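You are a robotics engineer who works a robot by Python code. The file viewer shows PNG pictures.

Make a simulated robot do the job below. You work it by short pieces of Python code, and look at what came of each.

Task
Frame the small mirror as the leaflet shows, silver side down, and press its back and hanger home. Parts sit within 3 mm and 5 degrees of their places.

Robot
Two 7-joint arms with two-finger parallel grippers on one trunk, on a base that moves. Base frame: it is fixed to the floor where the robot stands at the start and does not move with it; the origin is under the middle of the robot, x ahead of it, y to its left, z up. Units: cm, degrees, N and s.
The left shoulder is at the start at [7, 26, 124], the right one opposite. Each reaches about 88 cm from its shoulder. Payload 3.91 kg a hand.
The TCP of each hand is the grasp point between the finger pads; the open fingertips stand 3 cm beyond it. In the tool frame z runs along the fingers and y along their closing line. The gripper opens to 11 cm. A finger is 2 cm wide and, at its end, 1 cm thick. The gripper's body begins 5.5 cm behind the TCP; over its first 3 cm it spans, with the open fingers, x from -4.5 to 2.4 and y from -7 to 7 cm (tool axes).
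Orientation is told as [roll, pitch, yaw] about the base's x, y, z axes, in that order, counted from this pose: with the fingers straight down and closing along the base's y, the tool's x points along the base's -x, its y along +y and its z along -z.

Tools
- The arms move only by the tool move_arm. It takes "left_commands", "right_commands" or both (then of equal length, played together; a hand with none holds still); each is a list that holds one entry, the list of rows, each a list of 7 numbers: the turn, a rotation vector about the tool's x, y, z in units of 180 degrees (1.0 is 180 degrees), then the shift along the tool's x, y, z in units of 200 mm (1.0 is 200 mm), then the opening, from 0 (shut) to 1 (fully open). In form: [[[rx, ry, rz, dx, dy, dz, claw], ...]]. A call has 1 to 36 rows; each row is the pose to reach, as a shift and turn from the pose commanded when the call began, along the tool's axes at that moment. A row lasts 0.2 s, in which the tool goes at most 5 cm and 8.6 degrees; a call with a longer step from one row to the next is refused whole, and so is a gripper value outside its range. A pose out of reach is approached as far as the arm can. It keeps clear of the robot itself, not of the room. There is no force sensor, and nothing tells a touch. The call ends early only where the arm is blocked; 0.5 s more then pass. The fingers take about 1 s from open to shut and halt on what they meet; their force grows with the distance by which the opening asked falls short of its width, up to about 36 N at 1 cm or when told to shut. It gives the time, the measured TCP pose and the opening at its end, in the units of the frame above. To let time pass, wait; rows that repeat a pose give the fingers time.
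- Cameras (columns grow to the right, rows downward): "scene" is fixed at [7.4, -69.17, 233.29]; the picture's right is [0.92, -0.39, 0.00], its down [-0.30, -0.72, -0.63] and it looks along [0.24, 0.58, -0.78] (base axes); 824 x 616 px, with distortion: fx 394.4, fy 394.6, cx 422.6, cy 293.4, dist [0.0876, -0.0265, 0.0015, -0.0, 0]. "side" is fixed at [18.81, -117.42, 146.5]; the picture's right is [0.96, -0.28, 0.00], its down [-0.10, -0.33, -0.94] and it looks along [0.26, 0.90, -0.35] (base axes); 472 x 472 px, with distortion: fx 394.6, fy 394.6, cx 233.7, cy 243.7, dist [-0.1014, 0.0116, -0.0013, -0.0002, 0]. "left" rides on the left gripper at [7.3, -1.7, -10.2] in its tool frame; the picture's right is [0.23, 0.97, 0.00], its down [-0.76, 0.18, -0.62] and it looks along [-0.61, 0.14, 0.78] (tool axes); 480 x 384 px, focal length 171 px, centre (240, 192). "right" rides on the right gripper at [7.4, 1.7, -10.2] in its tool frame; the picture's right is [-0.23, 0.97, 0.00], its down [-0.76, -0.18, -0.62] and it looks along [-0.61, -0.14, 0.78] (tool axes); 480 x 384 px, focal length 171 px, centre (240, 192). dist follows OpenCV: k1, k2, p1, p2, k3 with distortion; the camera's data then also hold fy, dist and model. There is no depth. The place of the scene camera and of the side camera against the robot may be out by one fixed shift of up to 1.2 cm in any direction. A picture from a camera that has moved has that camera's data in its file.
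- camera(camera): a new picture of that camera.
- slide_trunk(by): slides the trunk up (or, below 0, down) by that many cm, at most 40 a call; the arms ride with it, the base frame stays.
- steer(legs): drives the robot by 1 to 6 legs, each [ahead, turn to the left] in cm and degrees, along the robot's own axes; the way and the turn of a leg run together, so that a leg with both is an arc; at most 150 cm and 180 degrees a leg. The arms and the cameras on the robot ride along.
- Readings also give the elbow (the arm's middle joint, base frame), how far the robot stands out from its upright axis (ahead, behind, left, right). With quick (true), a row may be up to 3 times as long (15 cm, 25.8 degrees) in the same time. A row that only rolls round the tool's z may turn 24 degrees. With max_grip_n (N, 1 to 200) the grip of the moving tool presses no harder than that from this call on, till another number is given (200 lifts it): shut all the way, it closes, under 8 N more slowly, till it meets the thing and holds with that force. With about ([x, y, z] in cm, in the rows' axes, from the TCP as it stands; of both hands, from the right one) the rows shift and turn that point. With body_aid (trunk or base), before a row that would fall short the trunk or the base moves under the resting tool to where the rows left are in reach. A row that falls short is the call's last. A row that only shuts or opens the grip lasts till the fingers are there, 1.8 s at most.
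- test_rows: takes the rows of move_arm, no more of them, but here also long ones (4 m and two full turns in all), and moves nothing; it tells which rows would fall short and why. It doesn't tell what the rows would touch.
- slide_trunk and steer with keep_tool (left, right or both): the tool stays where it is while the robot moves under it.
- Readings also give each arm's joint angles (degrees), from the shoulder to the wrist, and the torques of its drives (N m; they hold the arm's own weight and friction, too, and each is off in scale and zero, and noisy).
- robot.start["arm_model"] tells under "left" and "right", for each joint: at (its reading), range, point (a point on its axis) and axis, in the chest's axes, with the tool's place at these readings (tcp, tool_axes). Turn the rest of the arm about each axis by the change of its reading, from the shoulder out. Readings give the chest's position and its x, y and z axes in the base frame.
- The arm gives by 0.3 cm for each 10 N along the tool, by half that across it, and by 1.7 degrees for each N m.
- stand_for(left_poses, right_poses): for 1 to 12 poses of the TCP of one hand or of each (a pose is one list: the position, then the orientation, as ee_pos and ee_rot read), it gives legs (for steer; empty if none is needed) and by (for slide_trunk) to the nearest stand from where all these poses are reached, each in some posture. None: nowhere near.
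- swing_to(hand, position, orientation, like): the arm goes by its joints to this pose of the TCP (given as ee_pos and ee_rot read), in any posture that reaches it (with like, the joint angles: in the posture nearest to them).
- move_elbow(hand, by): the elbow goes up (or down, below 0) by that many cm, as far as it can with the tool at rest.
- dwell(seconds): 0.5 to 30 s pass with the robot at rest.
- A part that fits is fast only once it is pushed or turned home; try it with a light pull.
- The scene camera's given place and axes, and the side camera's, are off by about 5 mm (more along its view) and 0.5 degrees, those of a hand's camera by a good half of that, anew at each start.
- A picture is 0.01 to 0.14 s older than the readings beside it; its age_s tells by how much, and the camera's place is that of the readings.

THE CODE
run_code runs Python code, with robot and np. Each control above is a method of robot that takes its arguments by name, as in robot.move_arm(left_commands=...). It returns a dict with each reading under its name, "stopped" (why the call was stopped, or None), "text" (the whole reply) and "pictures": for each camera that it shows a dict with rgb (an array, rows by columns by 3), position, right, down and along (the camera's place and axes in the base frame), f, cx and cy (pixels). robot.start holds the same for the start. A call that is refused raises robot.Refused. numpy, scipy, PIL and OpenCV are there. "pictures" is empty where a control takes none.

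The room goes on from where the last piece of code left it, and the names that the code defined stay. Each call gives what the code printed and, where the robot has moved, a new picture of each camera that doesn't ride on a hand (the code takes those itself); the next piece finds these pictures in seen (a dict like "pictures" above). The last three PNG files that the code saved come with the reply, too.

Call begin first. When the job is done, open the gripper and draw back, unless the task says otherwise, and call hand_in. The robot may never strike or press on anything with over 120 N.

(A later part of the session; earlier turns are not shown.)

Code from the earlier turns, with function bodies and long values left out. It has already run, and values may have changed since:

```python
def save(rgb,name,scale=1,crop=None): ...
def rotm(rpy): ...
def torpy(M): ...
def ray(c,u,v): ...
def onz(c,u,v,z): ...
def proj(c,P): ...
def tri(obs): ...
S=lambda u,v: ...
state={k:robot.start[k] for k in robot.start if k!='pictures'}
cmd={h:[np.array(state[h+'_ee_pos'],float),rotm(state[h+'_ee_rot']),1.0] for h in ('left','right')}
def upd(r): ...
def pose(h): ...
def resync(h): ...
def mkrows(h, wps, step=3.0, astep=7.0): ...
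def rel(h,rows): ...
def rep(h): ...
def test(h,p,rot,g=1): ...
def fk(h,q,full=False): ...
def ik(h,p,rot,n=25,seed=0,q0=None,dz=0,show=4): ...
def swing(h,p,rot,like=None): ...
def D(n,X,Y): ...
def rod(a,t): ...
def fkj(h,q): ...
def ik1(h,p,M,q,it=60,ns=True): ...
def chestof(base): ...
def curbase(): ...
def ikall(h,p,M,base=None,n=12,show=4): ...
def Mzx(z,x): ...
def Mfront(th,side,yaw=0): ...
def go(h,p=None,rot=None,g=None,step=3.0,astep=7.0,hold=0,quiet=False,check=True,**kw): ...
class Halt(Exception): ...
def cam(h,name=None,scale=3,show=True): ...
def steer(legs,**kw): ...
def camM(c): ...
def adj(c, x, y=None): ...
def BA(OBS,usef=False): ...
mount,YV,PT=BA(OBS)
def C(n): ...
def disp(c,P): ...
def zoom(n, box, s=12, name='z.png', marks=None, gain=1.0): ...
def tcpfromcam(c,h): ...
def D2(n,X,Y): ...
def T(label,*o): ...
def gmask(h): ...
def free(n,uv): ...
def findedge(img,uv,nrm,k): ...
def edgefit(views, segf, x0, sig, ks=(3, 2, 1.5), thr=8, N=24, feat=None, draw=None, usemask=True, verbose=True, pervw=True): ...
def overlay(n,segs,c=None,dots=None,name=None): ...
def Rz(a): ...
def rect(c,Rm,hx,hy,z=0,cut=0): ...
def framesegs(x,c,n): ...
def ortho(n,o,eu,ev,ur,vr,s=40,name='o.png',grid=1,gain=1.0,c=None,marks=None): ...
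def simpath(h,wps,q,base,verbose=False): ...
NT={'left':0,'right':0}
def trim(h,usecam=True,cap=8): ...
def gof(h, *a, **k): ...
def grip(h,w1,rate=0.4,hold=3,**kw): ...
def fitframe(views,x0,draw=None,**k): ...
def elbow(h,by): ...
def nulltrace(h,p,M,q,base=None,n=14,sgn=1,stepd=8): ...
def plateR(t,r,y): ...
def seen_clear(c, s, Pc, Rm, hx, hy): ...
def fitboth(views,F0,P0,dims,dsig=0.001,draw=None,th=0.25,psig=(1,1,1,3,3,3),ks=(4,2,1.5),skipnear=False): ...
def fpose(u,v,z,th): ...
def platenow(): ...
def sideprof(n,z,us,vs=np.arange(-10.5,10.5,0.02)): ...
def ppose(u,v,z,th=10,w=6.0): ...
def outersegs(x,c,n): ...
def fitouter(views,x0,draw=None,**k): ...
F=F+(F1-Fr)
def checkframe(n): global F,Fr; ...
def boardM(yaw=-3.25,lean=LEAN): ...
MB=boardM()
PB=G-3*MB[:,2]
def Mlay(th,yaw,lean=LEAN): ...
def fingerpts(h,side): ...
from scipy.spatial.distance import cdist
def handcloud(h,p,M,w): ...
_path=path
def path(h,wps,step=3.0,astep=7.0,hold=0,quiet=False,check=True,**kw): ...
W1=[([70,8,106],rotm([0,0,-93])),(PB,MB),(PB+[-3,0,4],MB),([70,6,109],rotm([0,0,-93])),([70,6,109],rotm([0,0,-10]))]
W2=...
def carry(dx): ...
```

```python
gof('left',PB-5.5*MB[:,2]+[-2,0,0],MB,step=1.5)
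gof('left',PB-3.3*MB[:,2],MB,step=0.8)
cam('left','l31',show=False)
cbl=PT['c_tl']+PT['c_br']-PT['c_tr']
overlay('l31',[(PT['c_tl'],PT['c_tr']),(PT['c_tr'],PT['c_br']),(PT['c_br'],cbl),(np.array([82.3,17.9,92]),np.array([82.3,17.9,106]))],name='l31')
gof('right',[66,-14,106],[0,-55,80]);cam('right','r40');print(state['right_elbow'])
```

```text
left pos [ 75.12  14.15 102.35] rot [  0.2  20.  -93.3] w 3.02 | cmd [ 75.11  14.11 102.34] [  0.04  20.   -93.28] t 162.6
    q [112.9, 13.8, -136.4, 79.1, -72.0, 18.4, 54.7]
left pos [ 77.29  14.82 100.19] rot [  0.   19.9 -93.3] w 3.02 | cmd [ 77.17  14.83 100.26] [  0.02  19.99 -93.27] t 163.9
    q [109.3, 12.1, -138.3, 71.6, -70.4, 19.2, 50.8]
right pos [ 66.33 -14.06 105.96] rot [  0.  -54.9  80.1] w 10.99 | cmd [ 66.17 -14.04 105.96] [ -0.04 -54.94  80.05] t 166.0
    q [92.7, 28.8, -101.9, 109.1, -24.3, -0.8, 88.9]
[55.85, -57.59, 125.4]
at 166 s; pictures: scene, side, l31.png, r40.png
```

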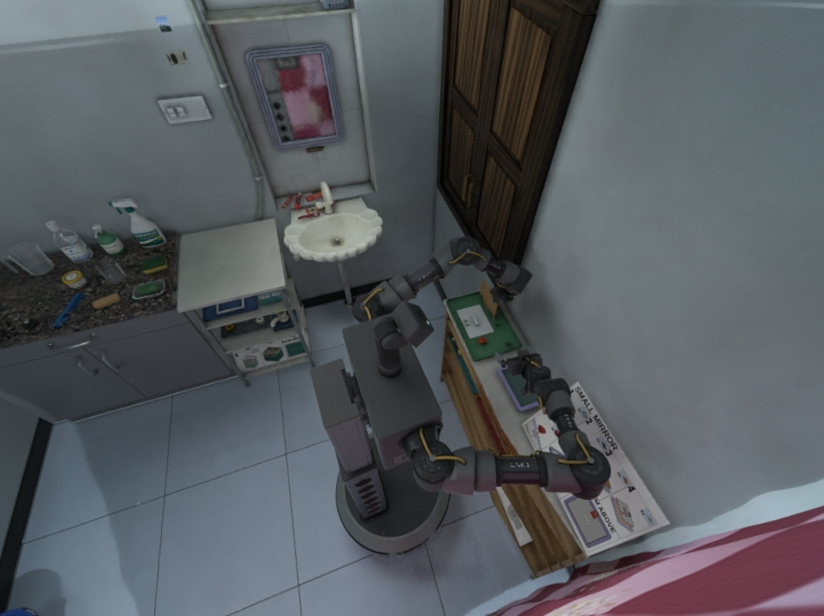

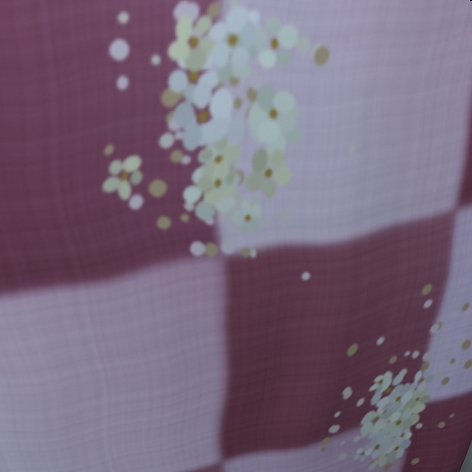

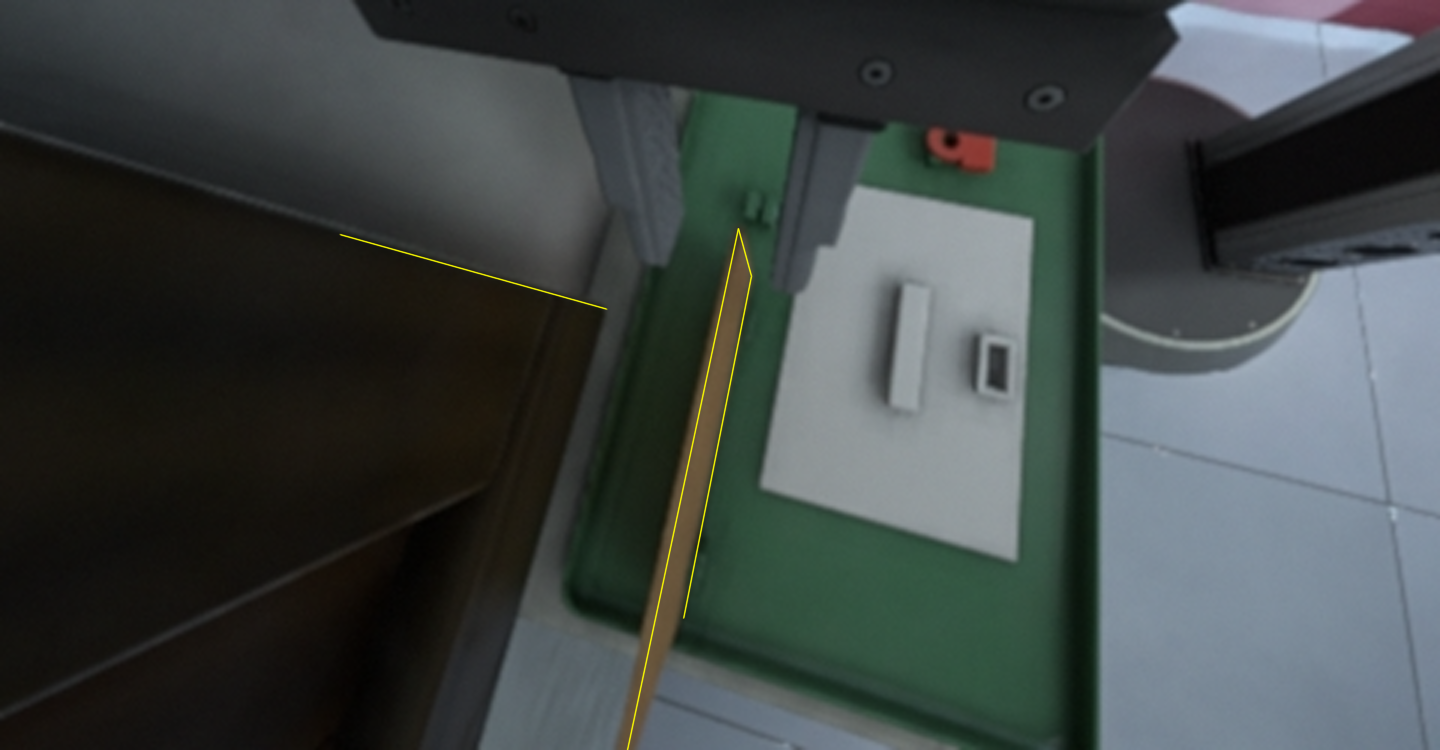

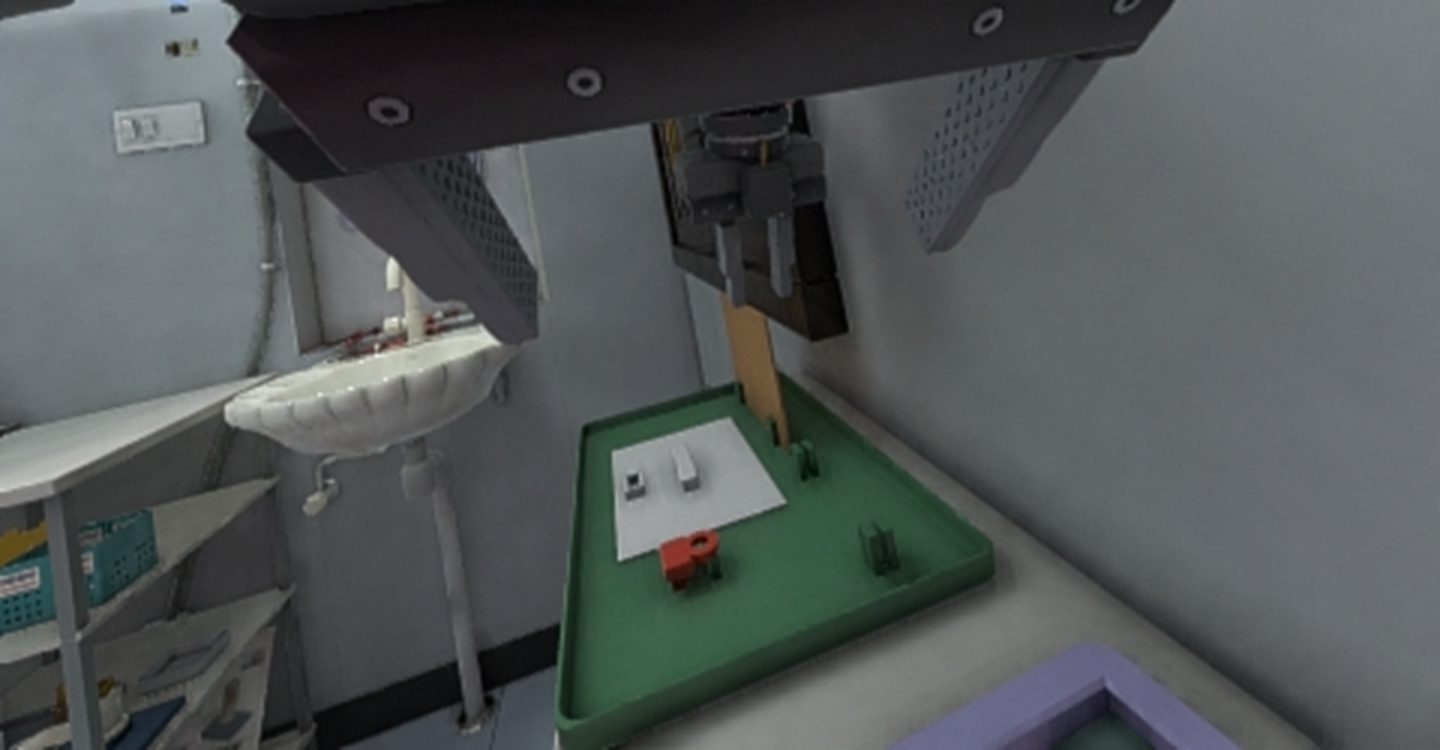

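```python
gof('left',PB,MB,step=0.6)
grip('left',0.0,rate=0.4,max_grip_n=25)
cam('left','l32')
go('left',PB+[0,-0.3,3.2],MB,step=0.5)
cam('right','r41');cam('left','l33');
```

```text
left pos [77.19 15.95 97.1 ] rot [  0.1  19.9 -93.3] w 3.02 | cmd [77.21 15.98 97.15] [  0.02  19.97 -93.27] t 167.6
    q [105.4, 14.1, -135.8, 70.0, -71.0, 15.2, 49.1]
left pos [77.18 15.94 97.09] rot [ -0.1  20.  -93.5] w 0.21 | cmd [77.21 15.98 97.15] [  0.02  19.97 -93.27] t 171.0
left pos [ 77.21  15.74 100.39] rot [  0.   19.9 -93.1] w 0.21 | cmd [ 77.2   15.68 100.37] [  0.    20.   -93.25] t 172.8
    q [108.5, 14.0, -134.8, 70.5, -73.8, 17.2, 48.2]
at 173 s; pictures: scene, side, l32.png, r41.png, l33.png
```

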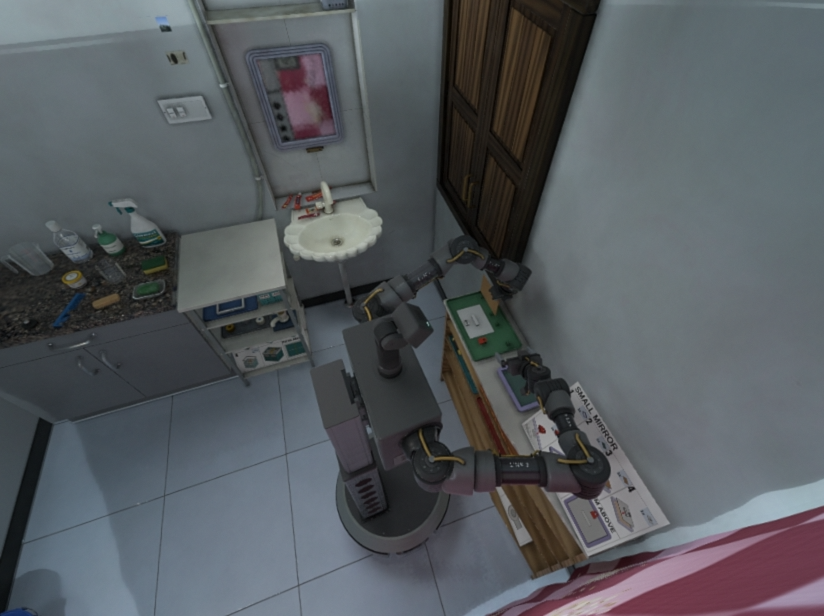

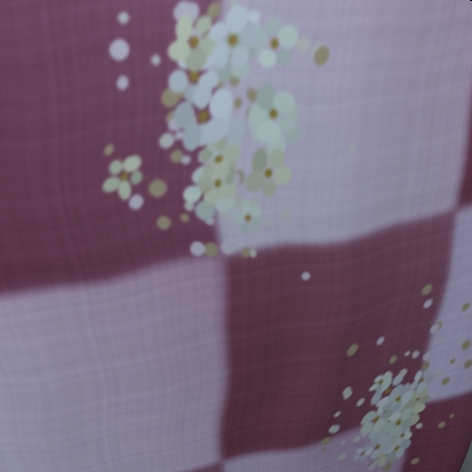

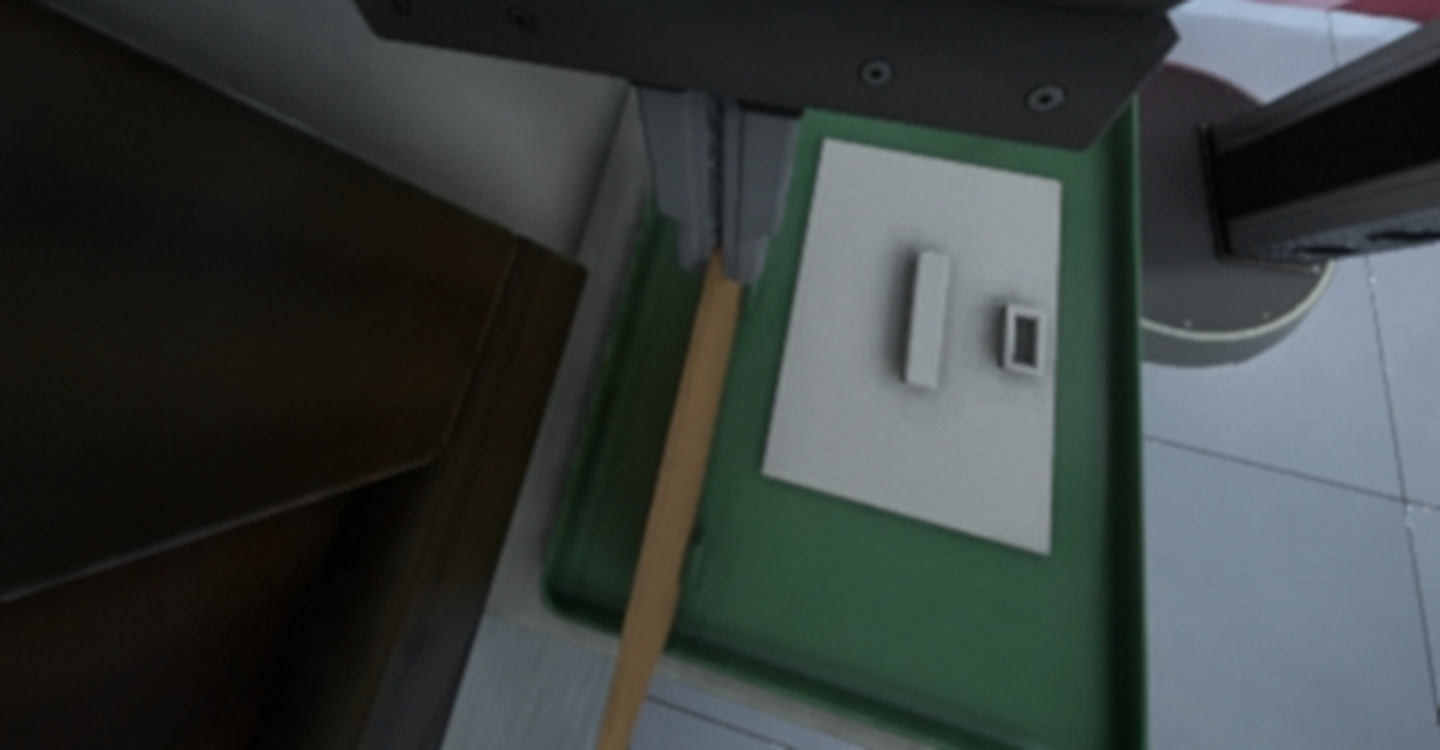

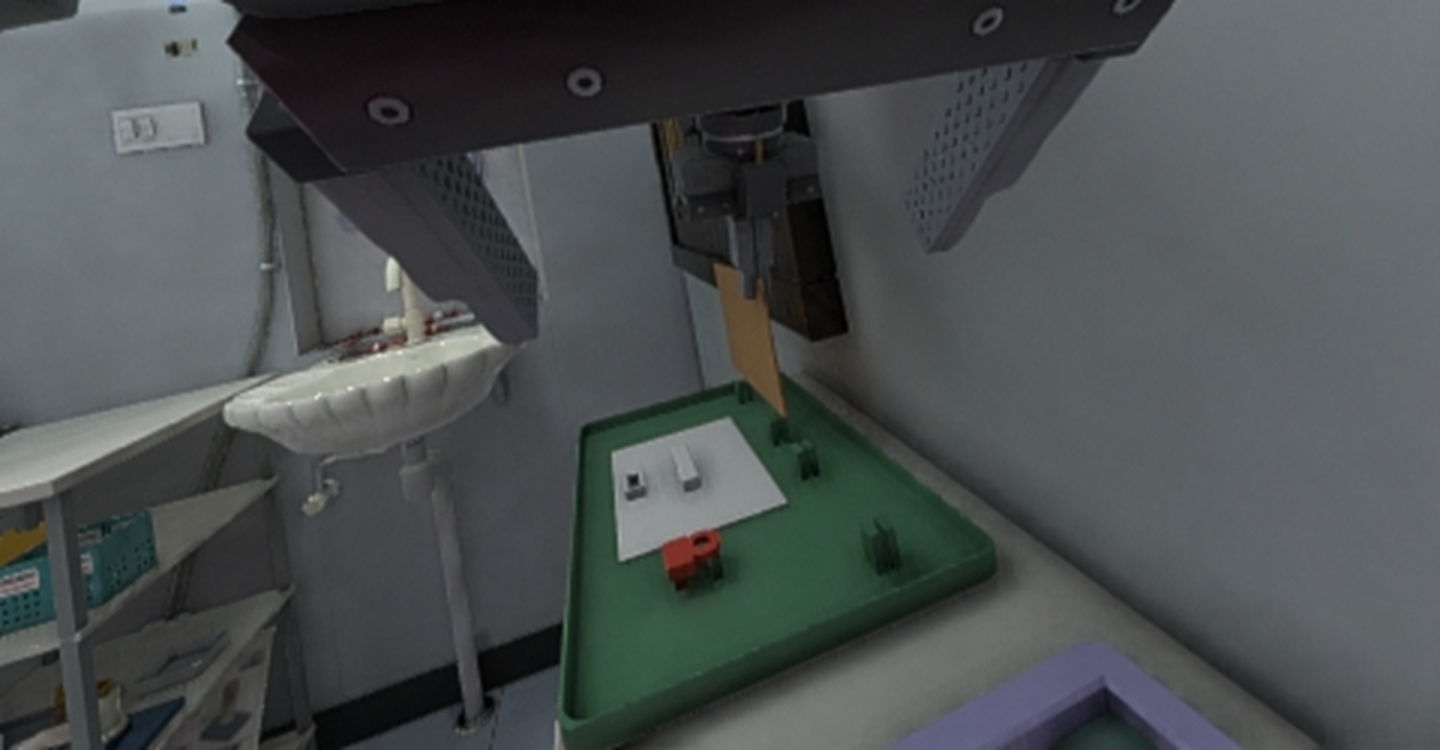

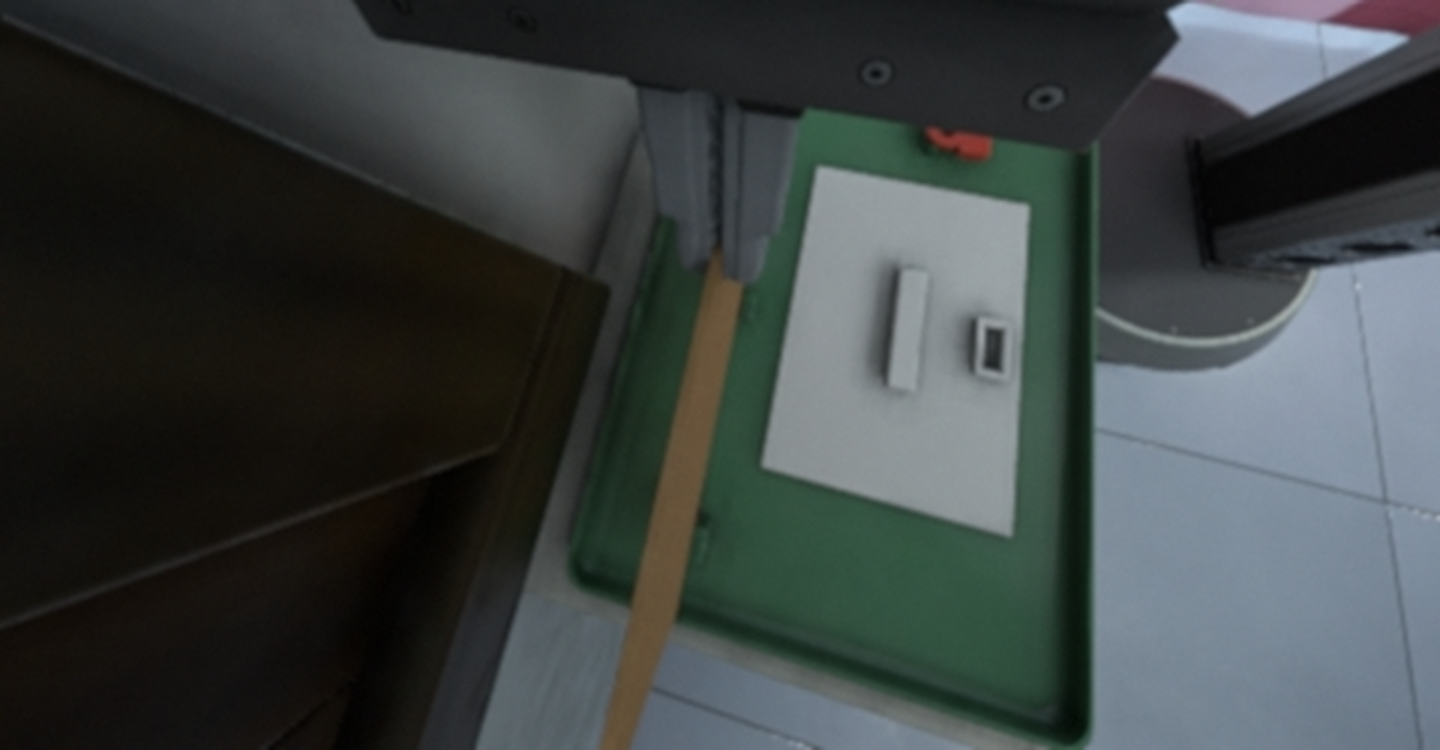

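```python
gof('left',[72,12,104],MB,step=1.5)
gof('right',[66,-33,111],[0,-10,55])
gof('left',[71,6,109],[0,0,-93],step=2,astep=5)
carry(-11)
gof('left',[62,6,109],[0,0,-10],step=2,astep=6)
gof('left',[62,4,104],[-55,0,-10],step=2,astep=5);print(state['left_elbow'])
cam('left','l34');
```

```text
left pos [ 72.11  12.09 103.94] rot [  0.   19.9 -93.1] w 0.21 | cmd [ 72.02  12.01 104.  ] [ -0.    19.99 -93.22] t 174.2
    q [115.5, 15.1, -131.7, 88.0, -75.5, 17.1, 61.3]
right pos [ 65.94 -32.99 111.  ] rot [  0.3 -10.   54.7] w 10.99 | cmd [ 65.99 -33.   111.  ] [ 0.12 -9.99 54.9 ] t 176.5
    q [120.3, 28.3, -112.0, 109.2, -65.0, 18.6, 117.6]
left pos [ 70.99   5.99 109.05] rot [  0.   -0.3 -92.7] w 0.21 | cmd [ 71.01   5.99 109.03] [ -0.01  -0.05 -92.94] t 177.7
    q [119.1, 22.4, -121.5, 91.3, -69.7, 26.3, 63.5]
None [2.92, -15.98, -0.1]
left pos [ 59.73   5.81 109.27] rot [  0.3  -0.1 -93. ] w 0.21 | cmd [ 59.82   5.84 109.24] [  0.29  -0.   -93.02] t 179.3
right pos [ 54.72 -33.16 111.04] rot [  0.2 -10.   54.7] w 10.99 | cmd [ 54.73 -33.17 111.08] [  0.14 -10.06  54.67] t 179.3
left pos [ 62.23   6.09 108.79] rot [-0.2  0.2 -9.9] w 0.21 | cmd [ 62.15   6.02 108.9 ] [-0.11  0.11 -9.96] t 182.7
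    q [115.2, 21.3, -117.6, 83.4, -74.9, 25.5, 140.0]
left pos [ 62.1    4.07 103.91] rot [-54.8   0.2 -10.1] w 0.21 | cmd [ 62.03   4.01 103.96] [-54.92   0.08 -10.04] t 185.4
    q [90.9, 40.9, -99.8, 76.7, -47.9, 49.8, 132.6]
[40.76, 32.25, 124.51]
at 185 s; pictures: scene, side, l34.png
```

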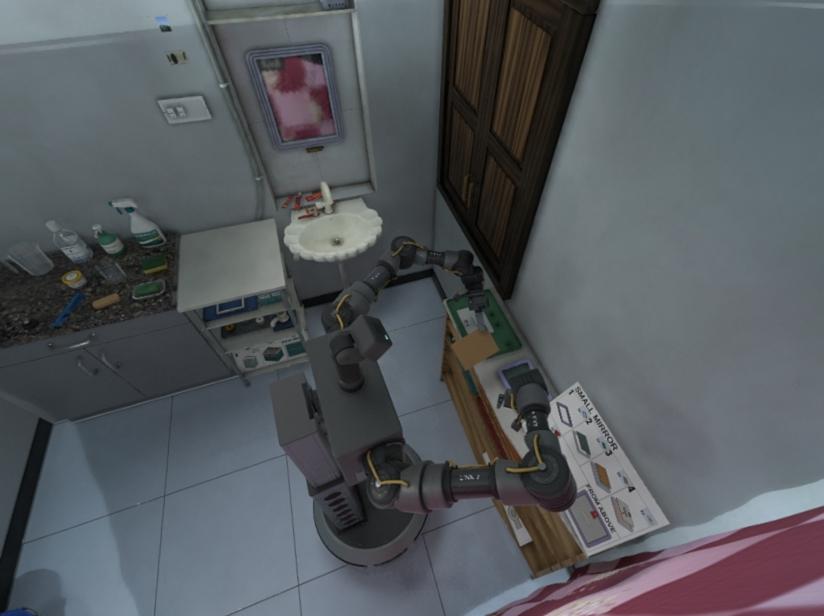

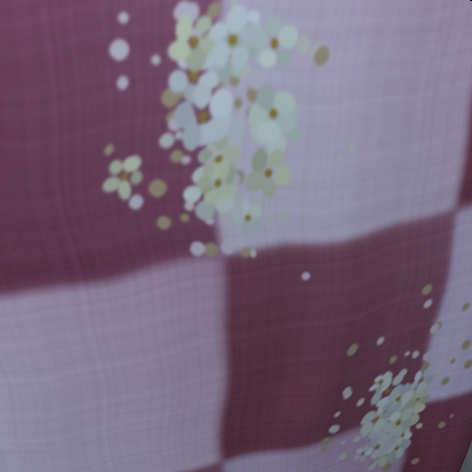

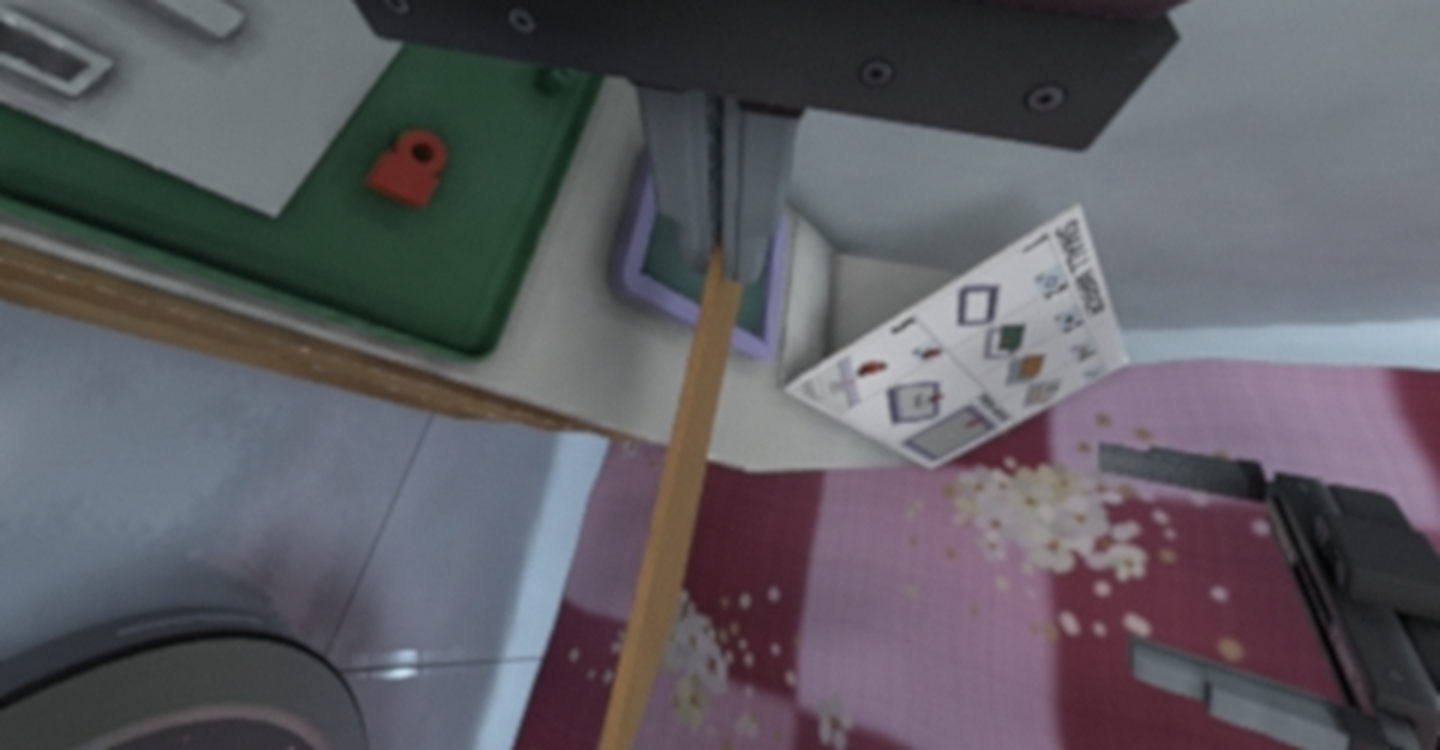

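```python
elbow('left',-10)
gof('left',[62,-3,100],[-60,0,25],step=2,astep=5);print(state['left_elbow'])
elbow('left',-10)
gof('left',[62,-10,94],Mlay(22,-2.4),step=2,astep=5);print(state['left_elbow'])
gof('left',[62,-11.2,90.5],Mlay(14,-2.4),step=1,astep=3);print(state['left_elbow'])
cam('left','l35');
```

```text
None [41.98, 29.74, 118.19] [76.2, 36.0, -64.6, 66.5, -82.0, 34.6, 113.2]
left pos [ 62.14   4.03 103.86] rot [-54.8   0.1 -10. ] w 0.21 | cmd [ 62.03   4.01 103.96] [-54.92   0.08 -10.04] t 186.9
left pos [ 62.1   -3.02 100.03] rot [-60.    0.1  25.1] w 0.21 | cmd [62.04 -3.   99.99] [-59.99   0.01  25.02] t 188.9
    q [50.6, 39.9, -47.2, 101.4, -51.8, -4.7, 153.1]
[35.09, 32.41, 107.02]
None [34.79, 24.68, 99.45] [39.1, 23.4, -14.1, 97.4, -79.8, -16.4, 143.4]
left pos [ 62.09  -3.02 100.  ] rot [-60.    0.1  25.1] w 0.21 | cmd [62.04 -3.   99.99] [-59.99   0.01  25.02] t 190.2
left pos [62.1  -9.97 94.15] rot [-68.8   7.6  69.4] w 0.21 | cmd [62.03 -9.99 94.01] [-69.13   7.39  69.04] t 192.7
    q [11.7, 2.4, -24.0, 110.0, -4.2, -50.4, 107.6]
[20.55, 10.47, 88.32]
left pos [ 62.1  -11.29  90.49] rot [-76.6   5.   68.3] w 0.21 | cmd [ 62.04 -11.22  90.49] [-76.77   4.81  68.18] t 193.9
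    q [7.9, 1.7, -26.8, 102.8, 2.7, -32.5, 99.5]
[18.15, 9.61, 87.55]
at 194 s; pictures: scene, side, l35.png
```

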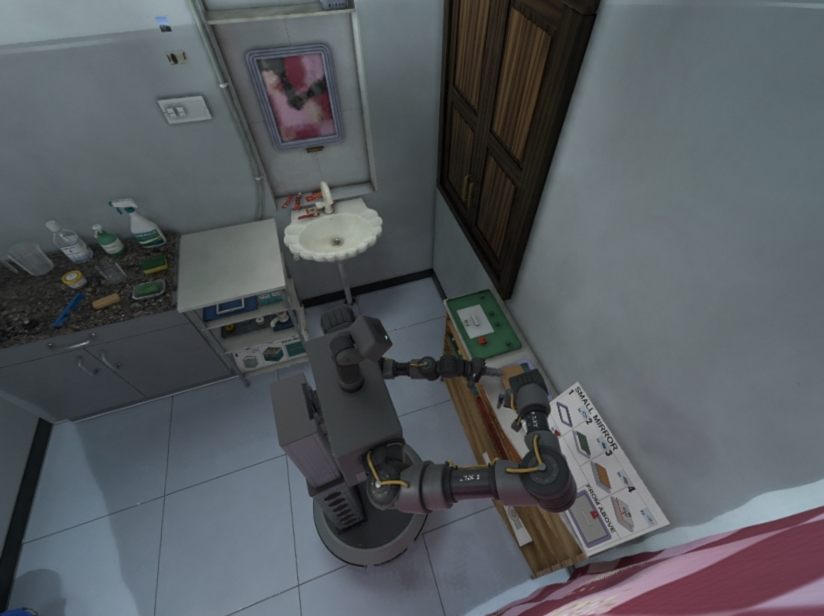

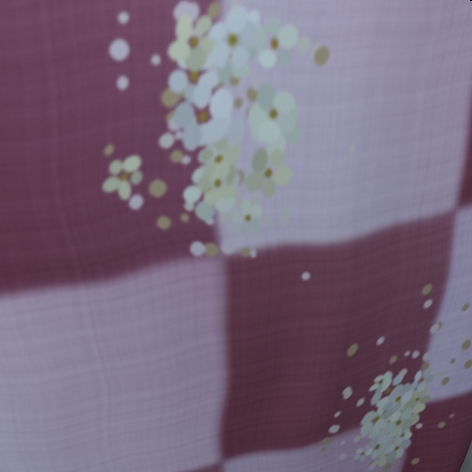

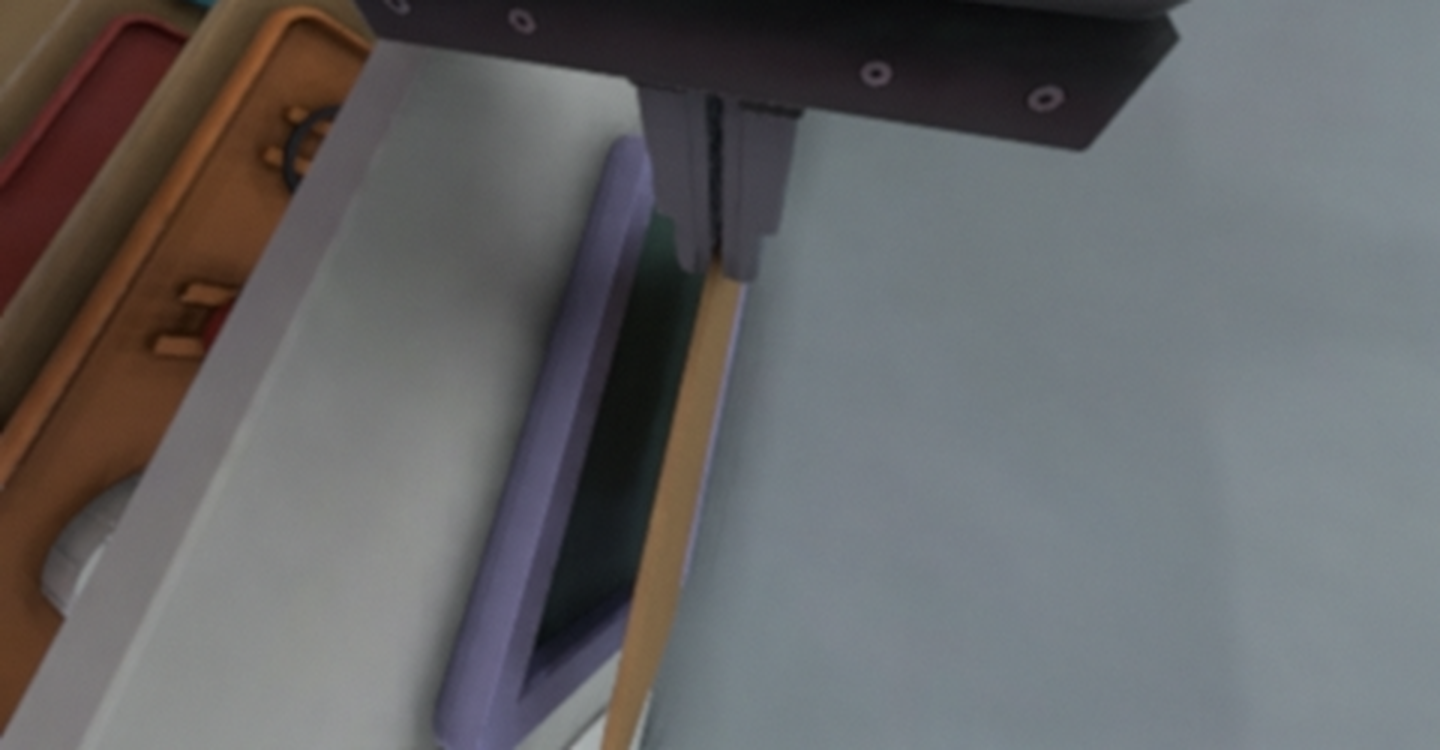

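```python
gof('right',[67,-22,104],[0,-18,60]);cam('right','r42',show=False)
gof('right',[71,-18,102],[0,-18,85]);cam('right','r43',show=False)
gof('right',[72,-17,102],[0,-18,15]);cam('right','r44',show=False)
p,M=cmd['left'][0],cmd['left'][1]
Rb=plateR(14,0,-2.4);Pc=p+3*M[:,2]+Rb@np.array([5.7-1.6,-(7.9-2.3),0.12])
X=fitboth(['r42','r43','r44'],F,np.r_[Pc,14,0,-2.4],(5.7,7.9),dsig=0.05,draw=['r42','r43','r44'],psig=(1,1,0.15,1,1,3))
print(Pc,F)
```

```text
right pos [ 67.32 -22.   103.82] rot [  0.1 -17.5  60. ] w 10.99 | cmd [ 67.12 -22.01 103.95] [  0.04 -17.79  60.  ] t 195.8
    q [106.4, 10.0, -114.9, 75.1, -54.2, 18.8, 101.1]
right pos [ 71.18 -18.11 102.02] rot [  0.1 -18.3  84.9] w 10.99 | cmd [ 71.06 -18.04 102.  ] [  0.01 -18.1   84.97] t 197.4
    q [102.5, -3.6, -126.5, 48.2, -48.1, 41.4, 72.0]
right pos [ 72.16 -16.9  102.02] rot [  0.  -18.1  15.1] w 10.99 | cmd [ 72.04 -16.97 102.  ] [  0.01 -18.01  15.03] t 199.9
    q [98.9, -5.9, -108.6, 50.1, -66.8, 7.1, 134.2]
n 551 med px 0.12 
 x [ 72.29 -17.98  -2.11  68.57 -18.21  88.67  13.58   0.45  -2.18   5.76   7.96] 
 sd [0.06 0.05 0.12 0.06 0.05 0.05 0.3  0.24 0.13 0.02 0.03]
   far-left [ 1.92  7.58 87.38]
   far-right [ 1.87 -8.33 87.26]
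   near-left [-9.28  7.6  90.09]
   near-right [-9.33 -8.32 89.96]
[ 68.5  -18.12  88.93] [ 72.32 -18.    -2.34]
at 200 s; pictures: scene, side, r42_o.png, r43_o.png, r44_o.png
```

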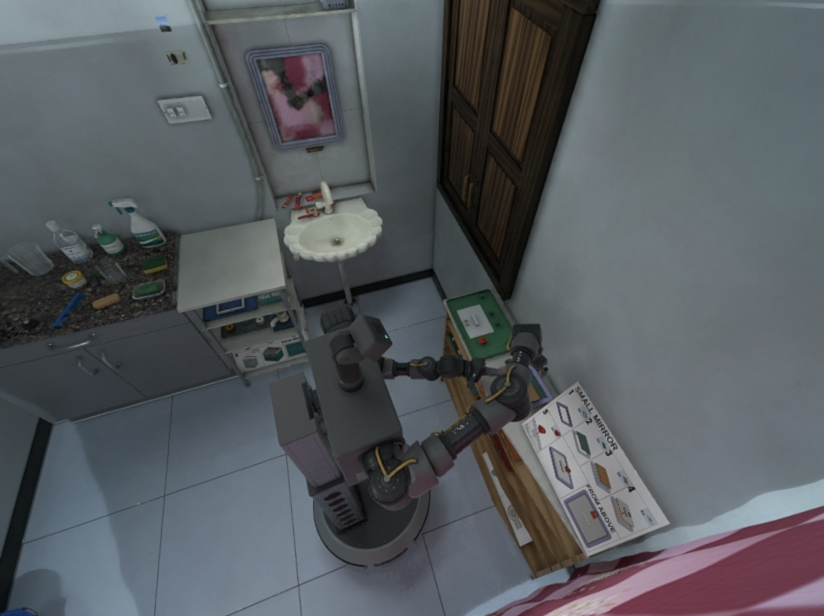

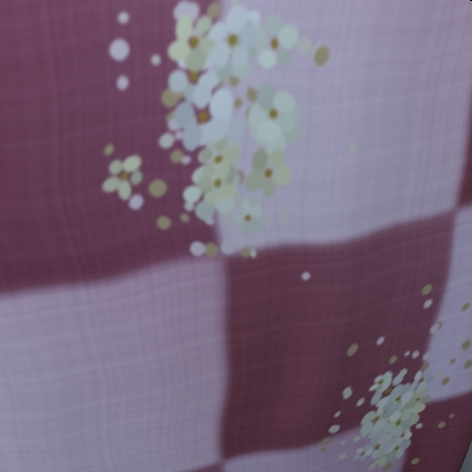

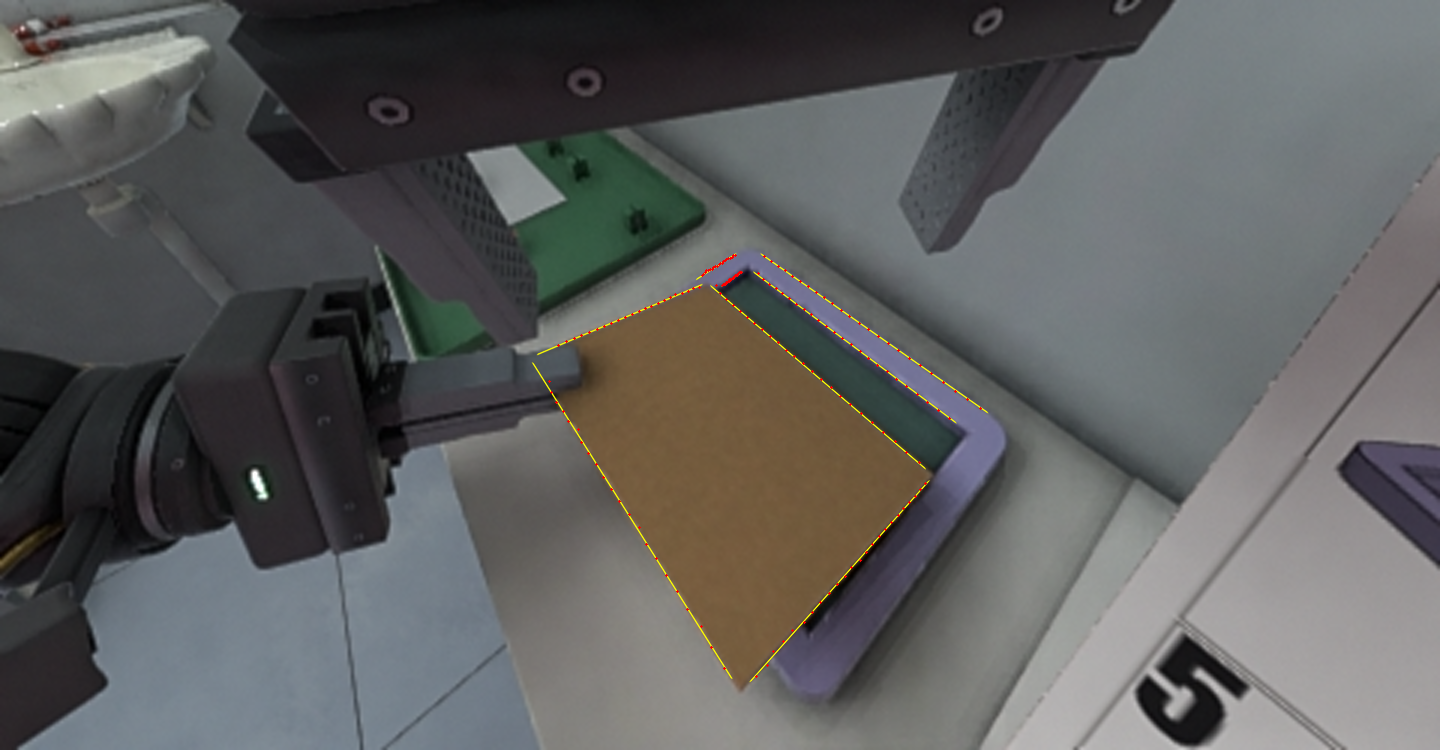

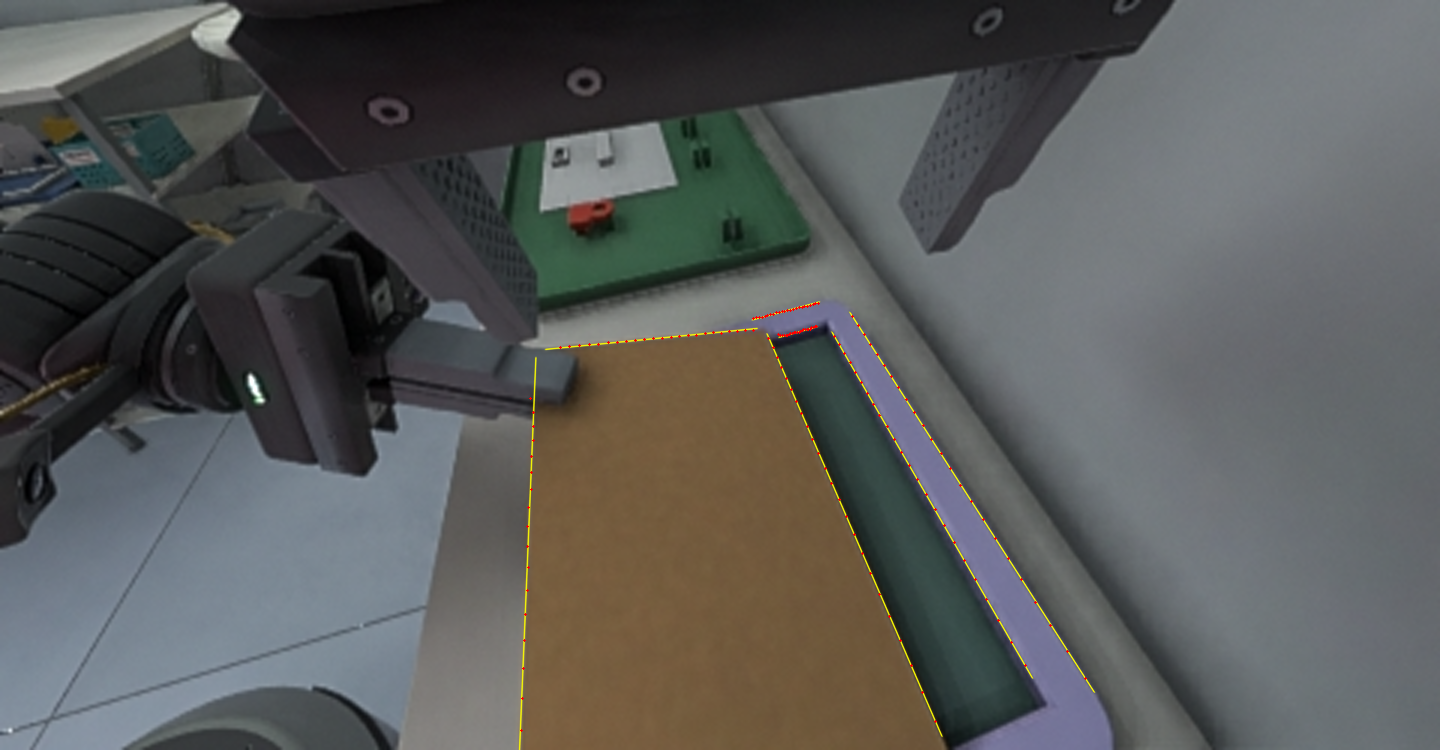

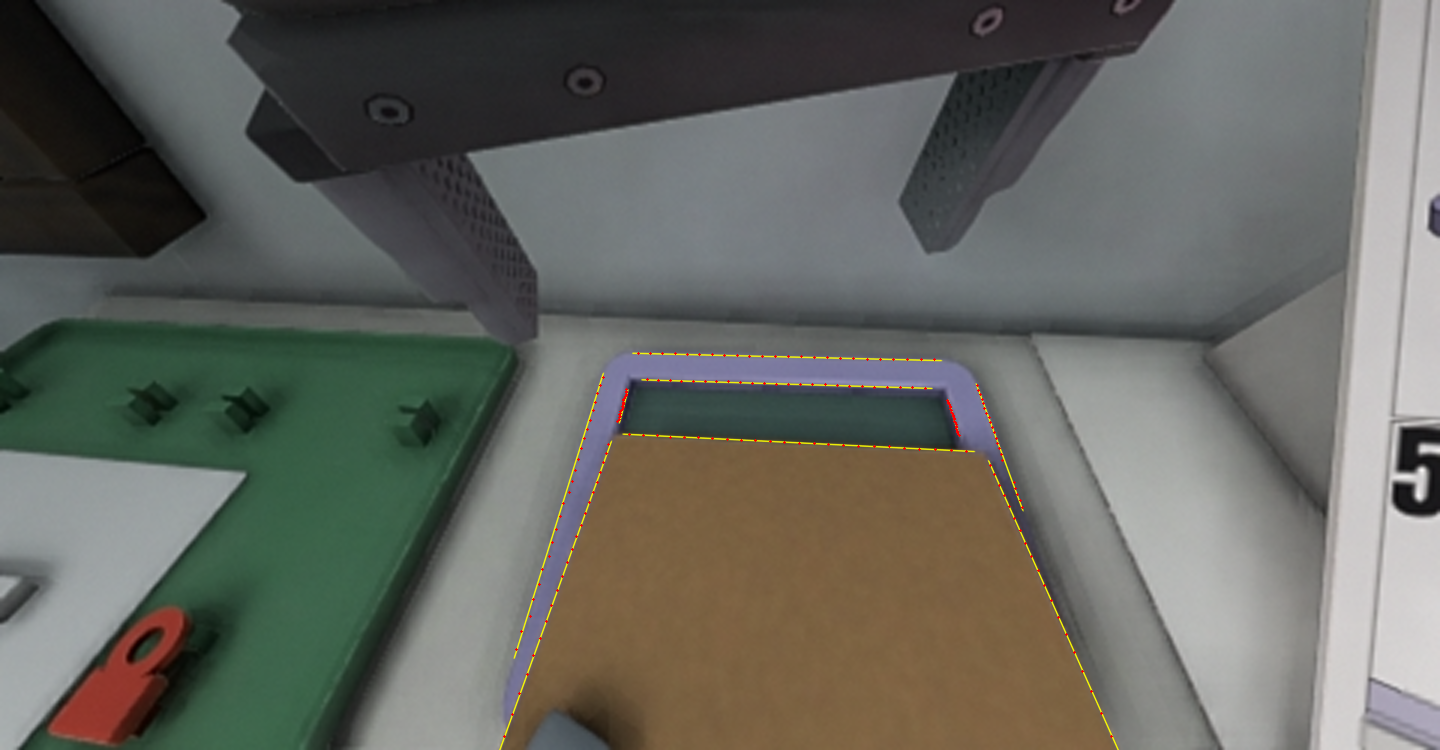

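```python
F=np.array([72.30,-17.98,-2.2]);Rf=Rz(F[2])
p,M=cmd['left'][0].copy(),cmd['left'][1].copy();Rb=plateR(X[6]+0.2,X[7]*0.6,X[8]-0.09)
HB=(M.T@(X[3:6]+Rb@np.array([5.72,0,-0.22])-p),M.T@Rb)
def bpose(u,v,z,th):
    Mh=plateR(th,0,F[2])@HB[1].T;P=np.array([F[0],F[1],z])+Rz(F[2])@np.array([u,v,0]);return P-Mh@HB[0],Mh
def benchgap(p,M,w=0.2):
    P=handcloud('left',p,M,w)
    bx=[[x,y,z] for x in (-2.4,2.4) for y in np.linspace(-5.6,5.6,57) for z in (-5.3,-7)];P=np.vstack([P,p+np.array(bx)@M.T])
    dx=(58.25+(P[:,1]+1.5)*0.0715)-P[:,0];dz=P[:,2]-83.95
    return np.maximum(dx,dz).min()
for u in (0.9,1.2,1.5): print(u,bpose(u,0,84.9,8.5)[0],benchgap(*bpose(u,0,84.9,8.5)),benchgap(*bpose(u,0,84.9,8.5),1.0))
gof('left',*bpose(1.2,0,86.2,13),step=0.5,astep=1)
gof('right',[74,-17,100],[0,-14,10])
go('left',*bpose(1.2,0,85.75,13),step=0.2,astep=1)
cam('right','r45')
ortho('r45',[F[0],F[1],85.85],-Rf[:,1],-Rf[:,0],(-10.5,10.5),(-8,2),60,'o.png',grid=1,gain=1.6);
```

```text
0.9 [ 60.89 -10.81  87.12] 1.204029723865304 0.8087162361686495
1.2 [ 61.19 -10.82  87.12] 1.0703727328348833 0.8087162361686495
1.5 [ 61.49 -10.83  87.12] 0.8163701868433009 0.8087162361686495
left pos [ 61.42 -10.65  89.37] rot [-77.8   4.7  68.1] w 0.21 | cmd [ 61.4  -10.81  89.4 ] [-77.64   4.75  68.21] t 201.0
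    q [6.3, 2.5, -26.8, 102.0, 2.9, -29.1, 99.0]
right pos [ 74.07 -16.74 100.08] rot [  0.4 -14.   10.1] w 10.99 | cmd [ 73.99 -16.95 100.01] [  0.09 -13.98  10.02] t 201.8
    q [95.9, -17.7, -126.0, 25.4, -64.6, 28.0, 132.2]
left pos [ 61.3  -10.86  88.78] rot [-77.8   4.7  68.1] w 0.21 | cmd [ 61.4  -10.83  88.95] [-77.6    4.79  68.24] t 202.9
    q [6.2, 2.5, -27.1, 101.3, 3.2, -28.3, 99.0]
at 203 s; pictures: scene, side, r45.png, o.png
```

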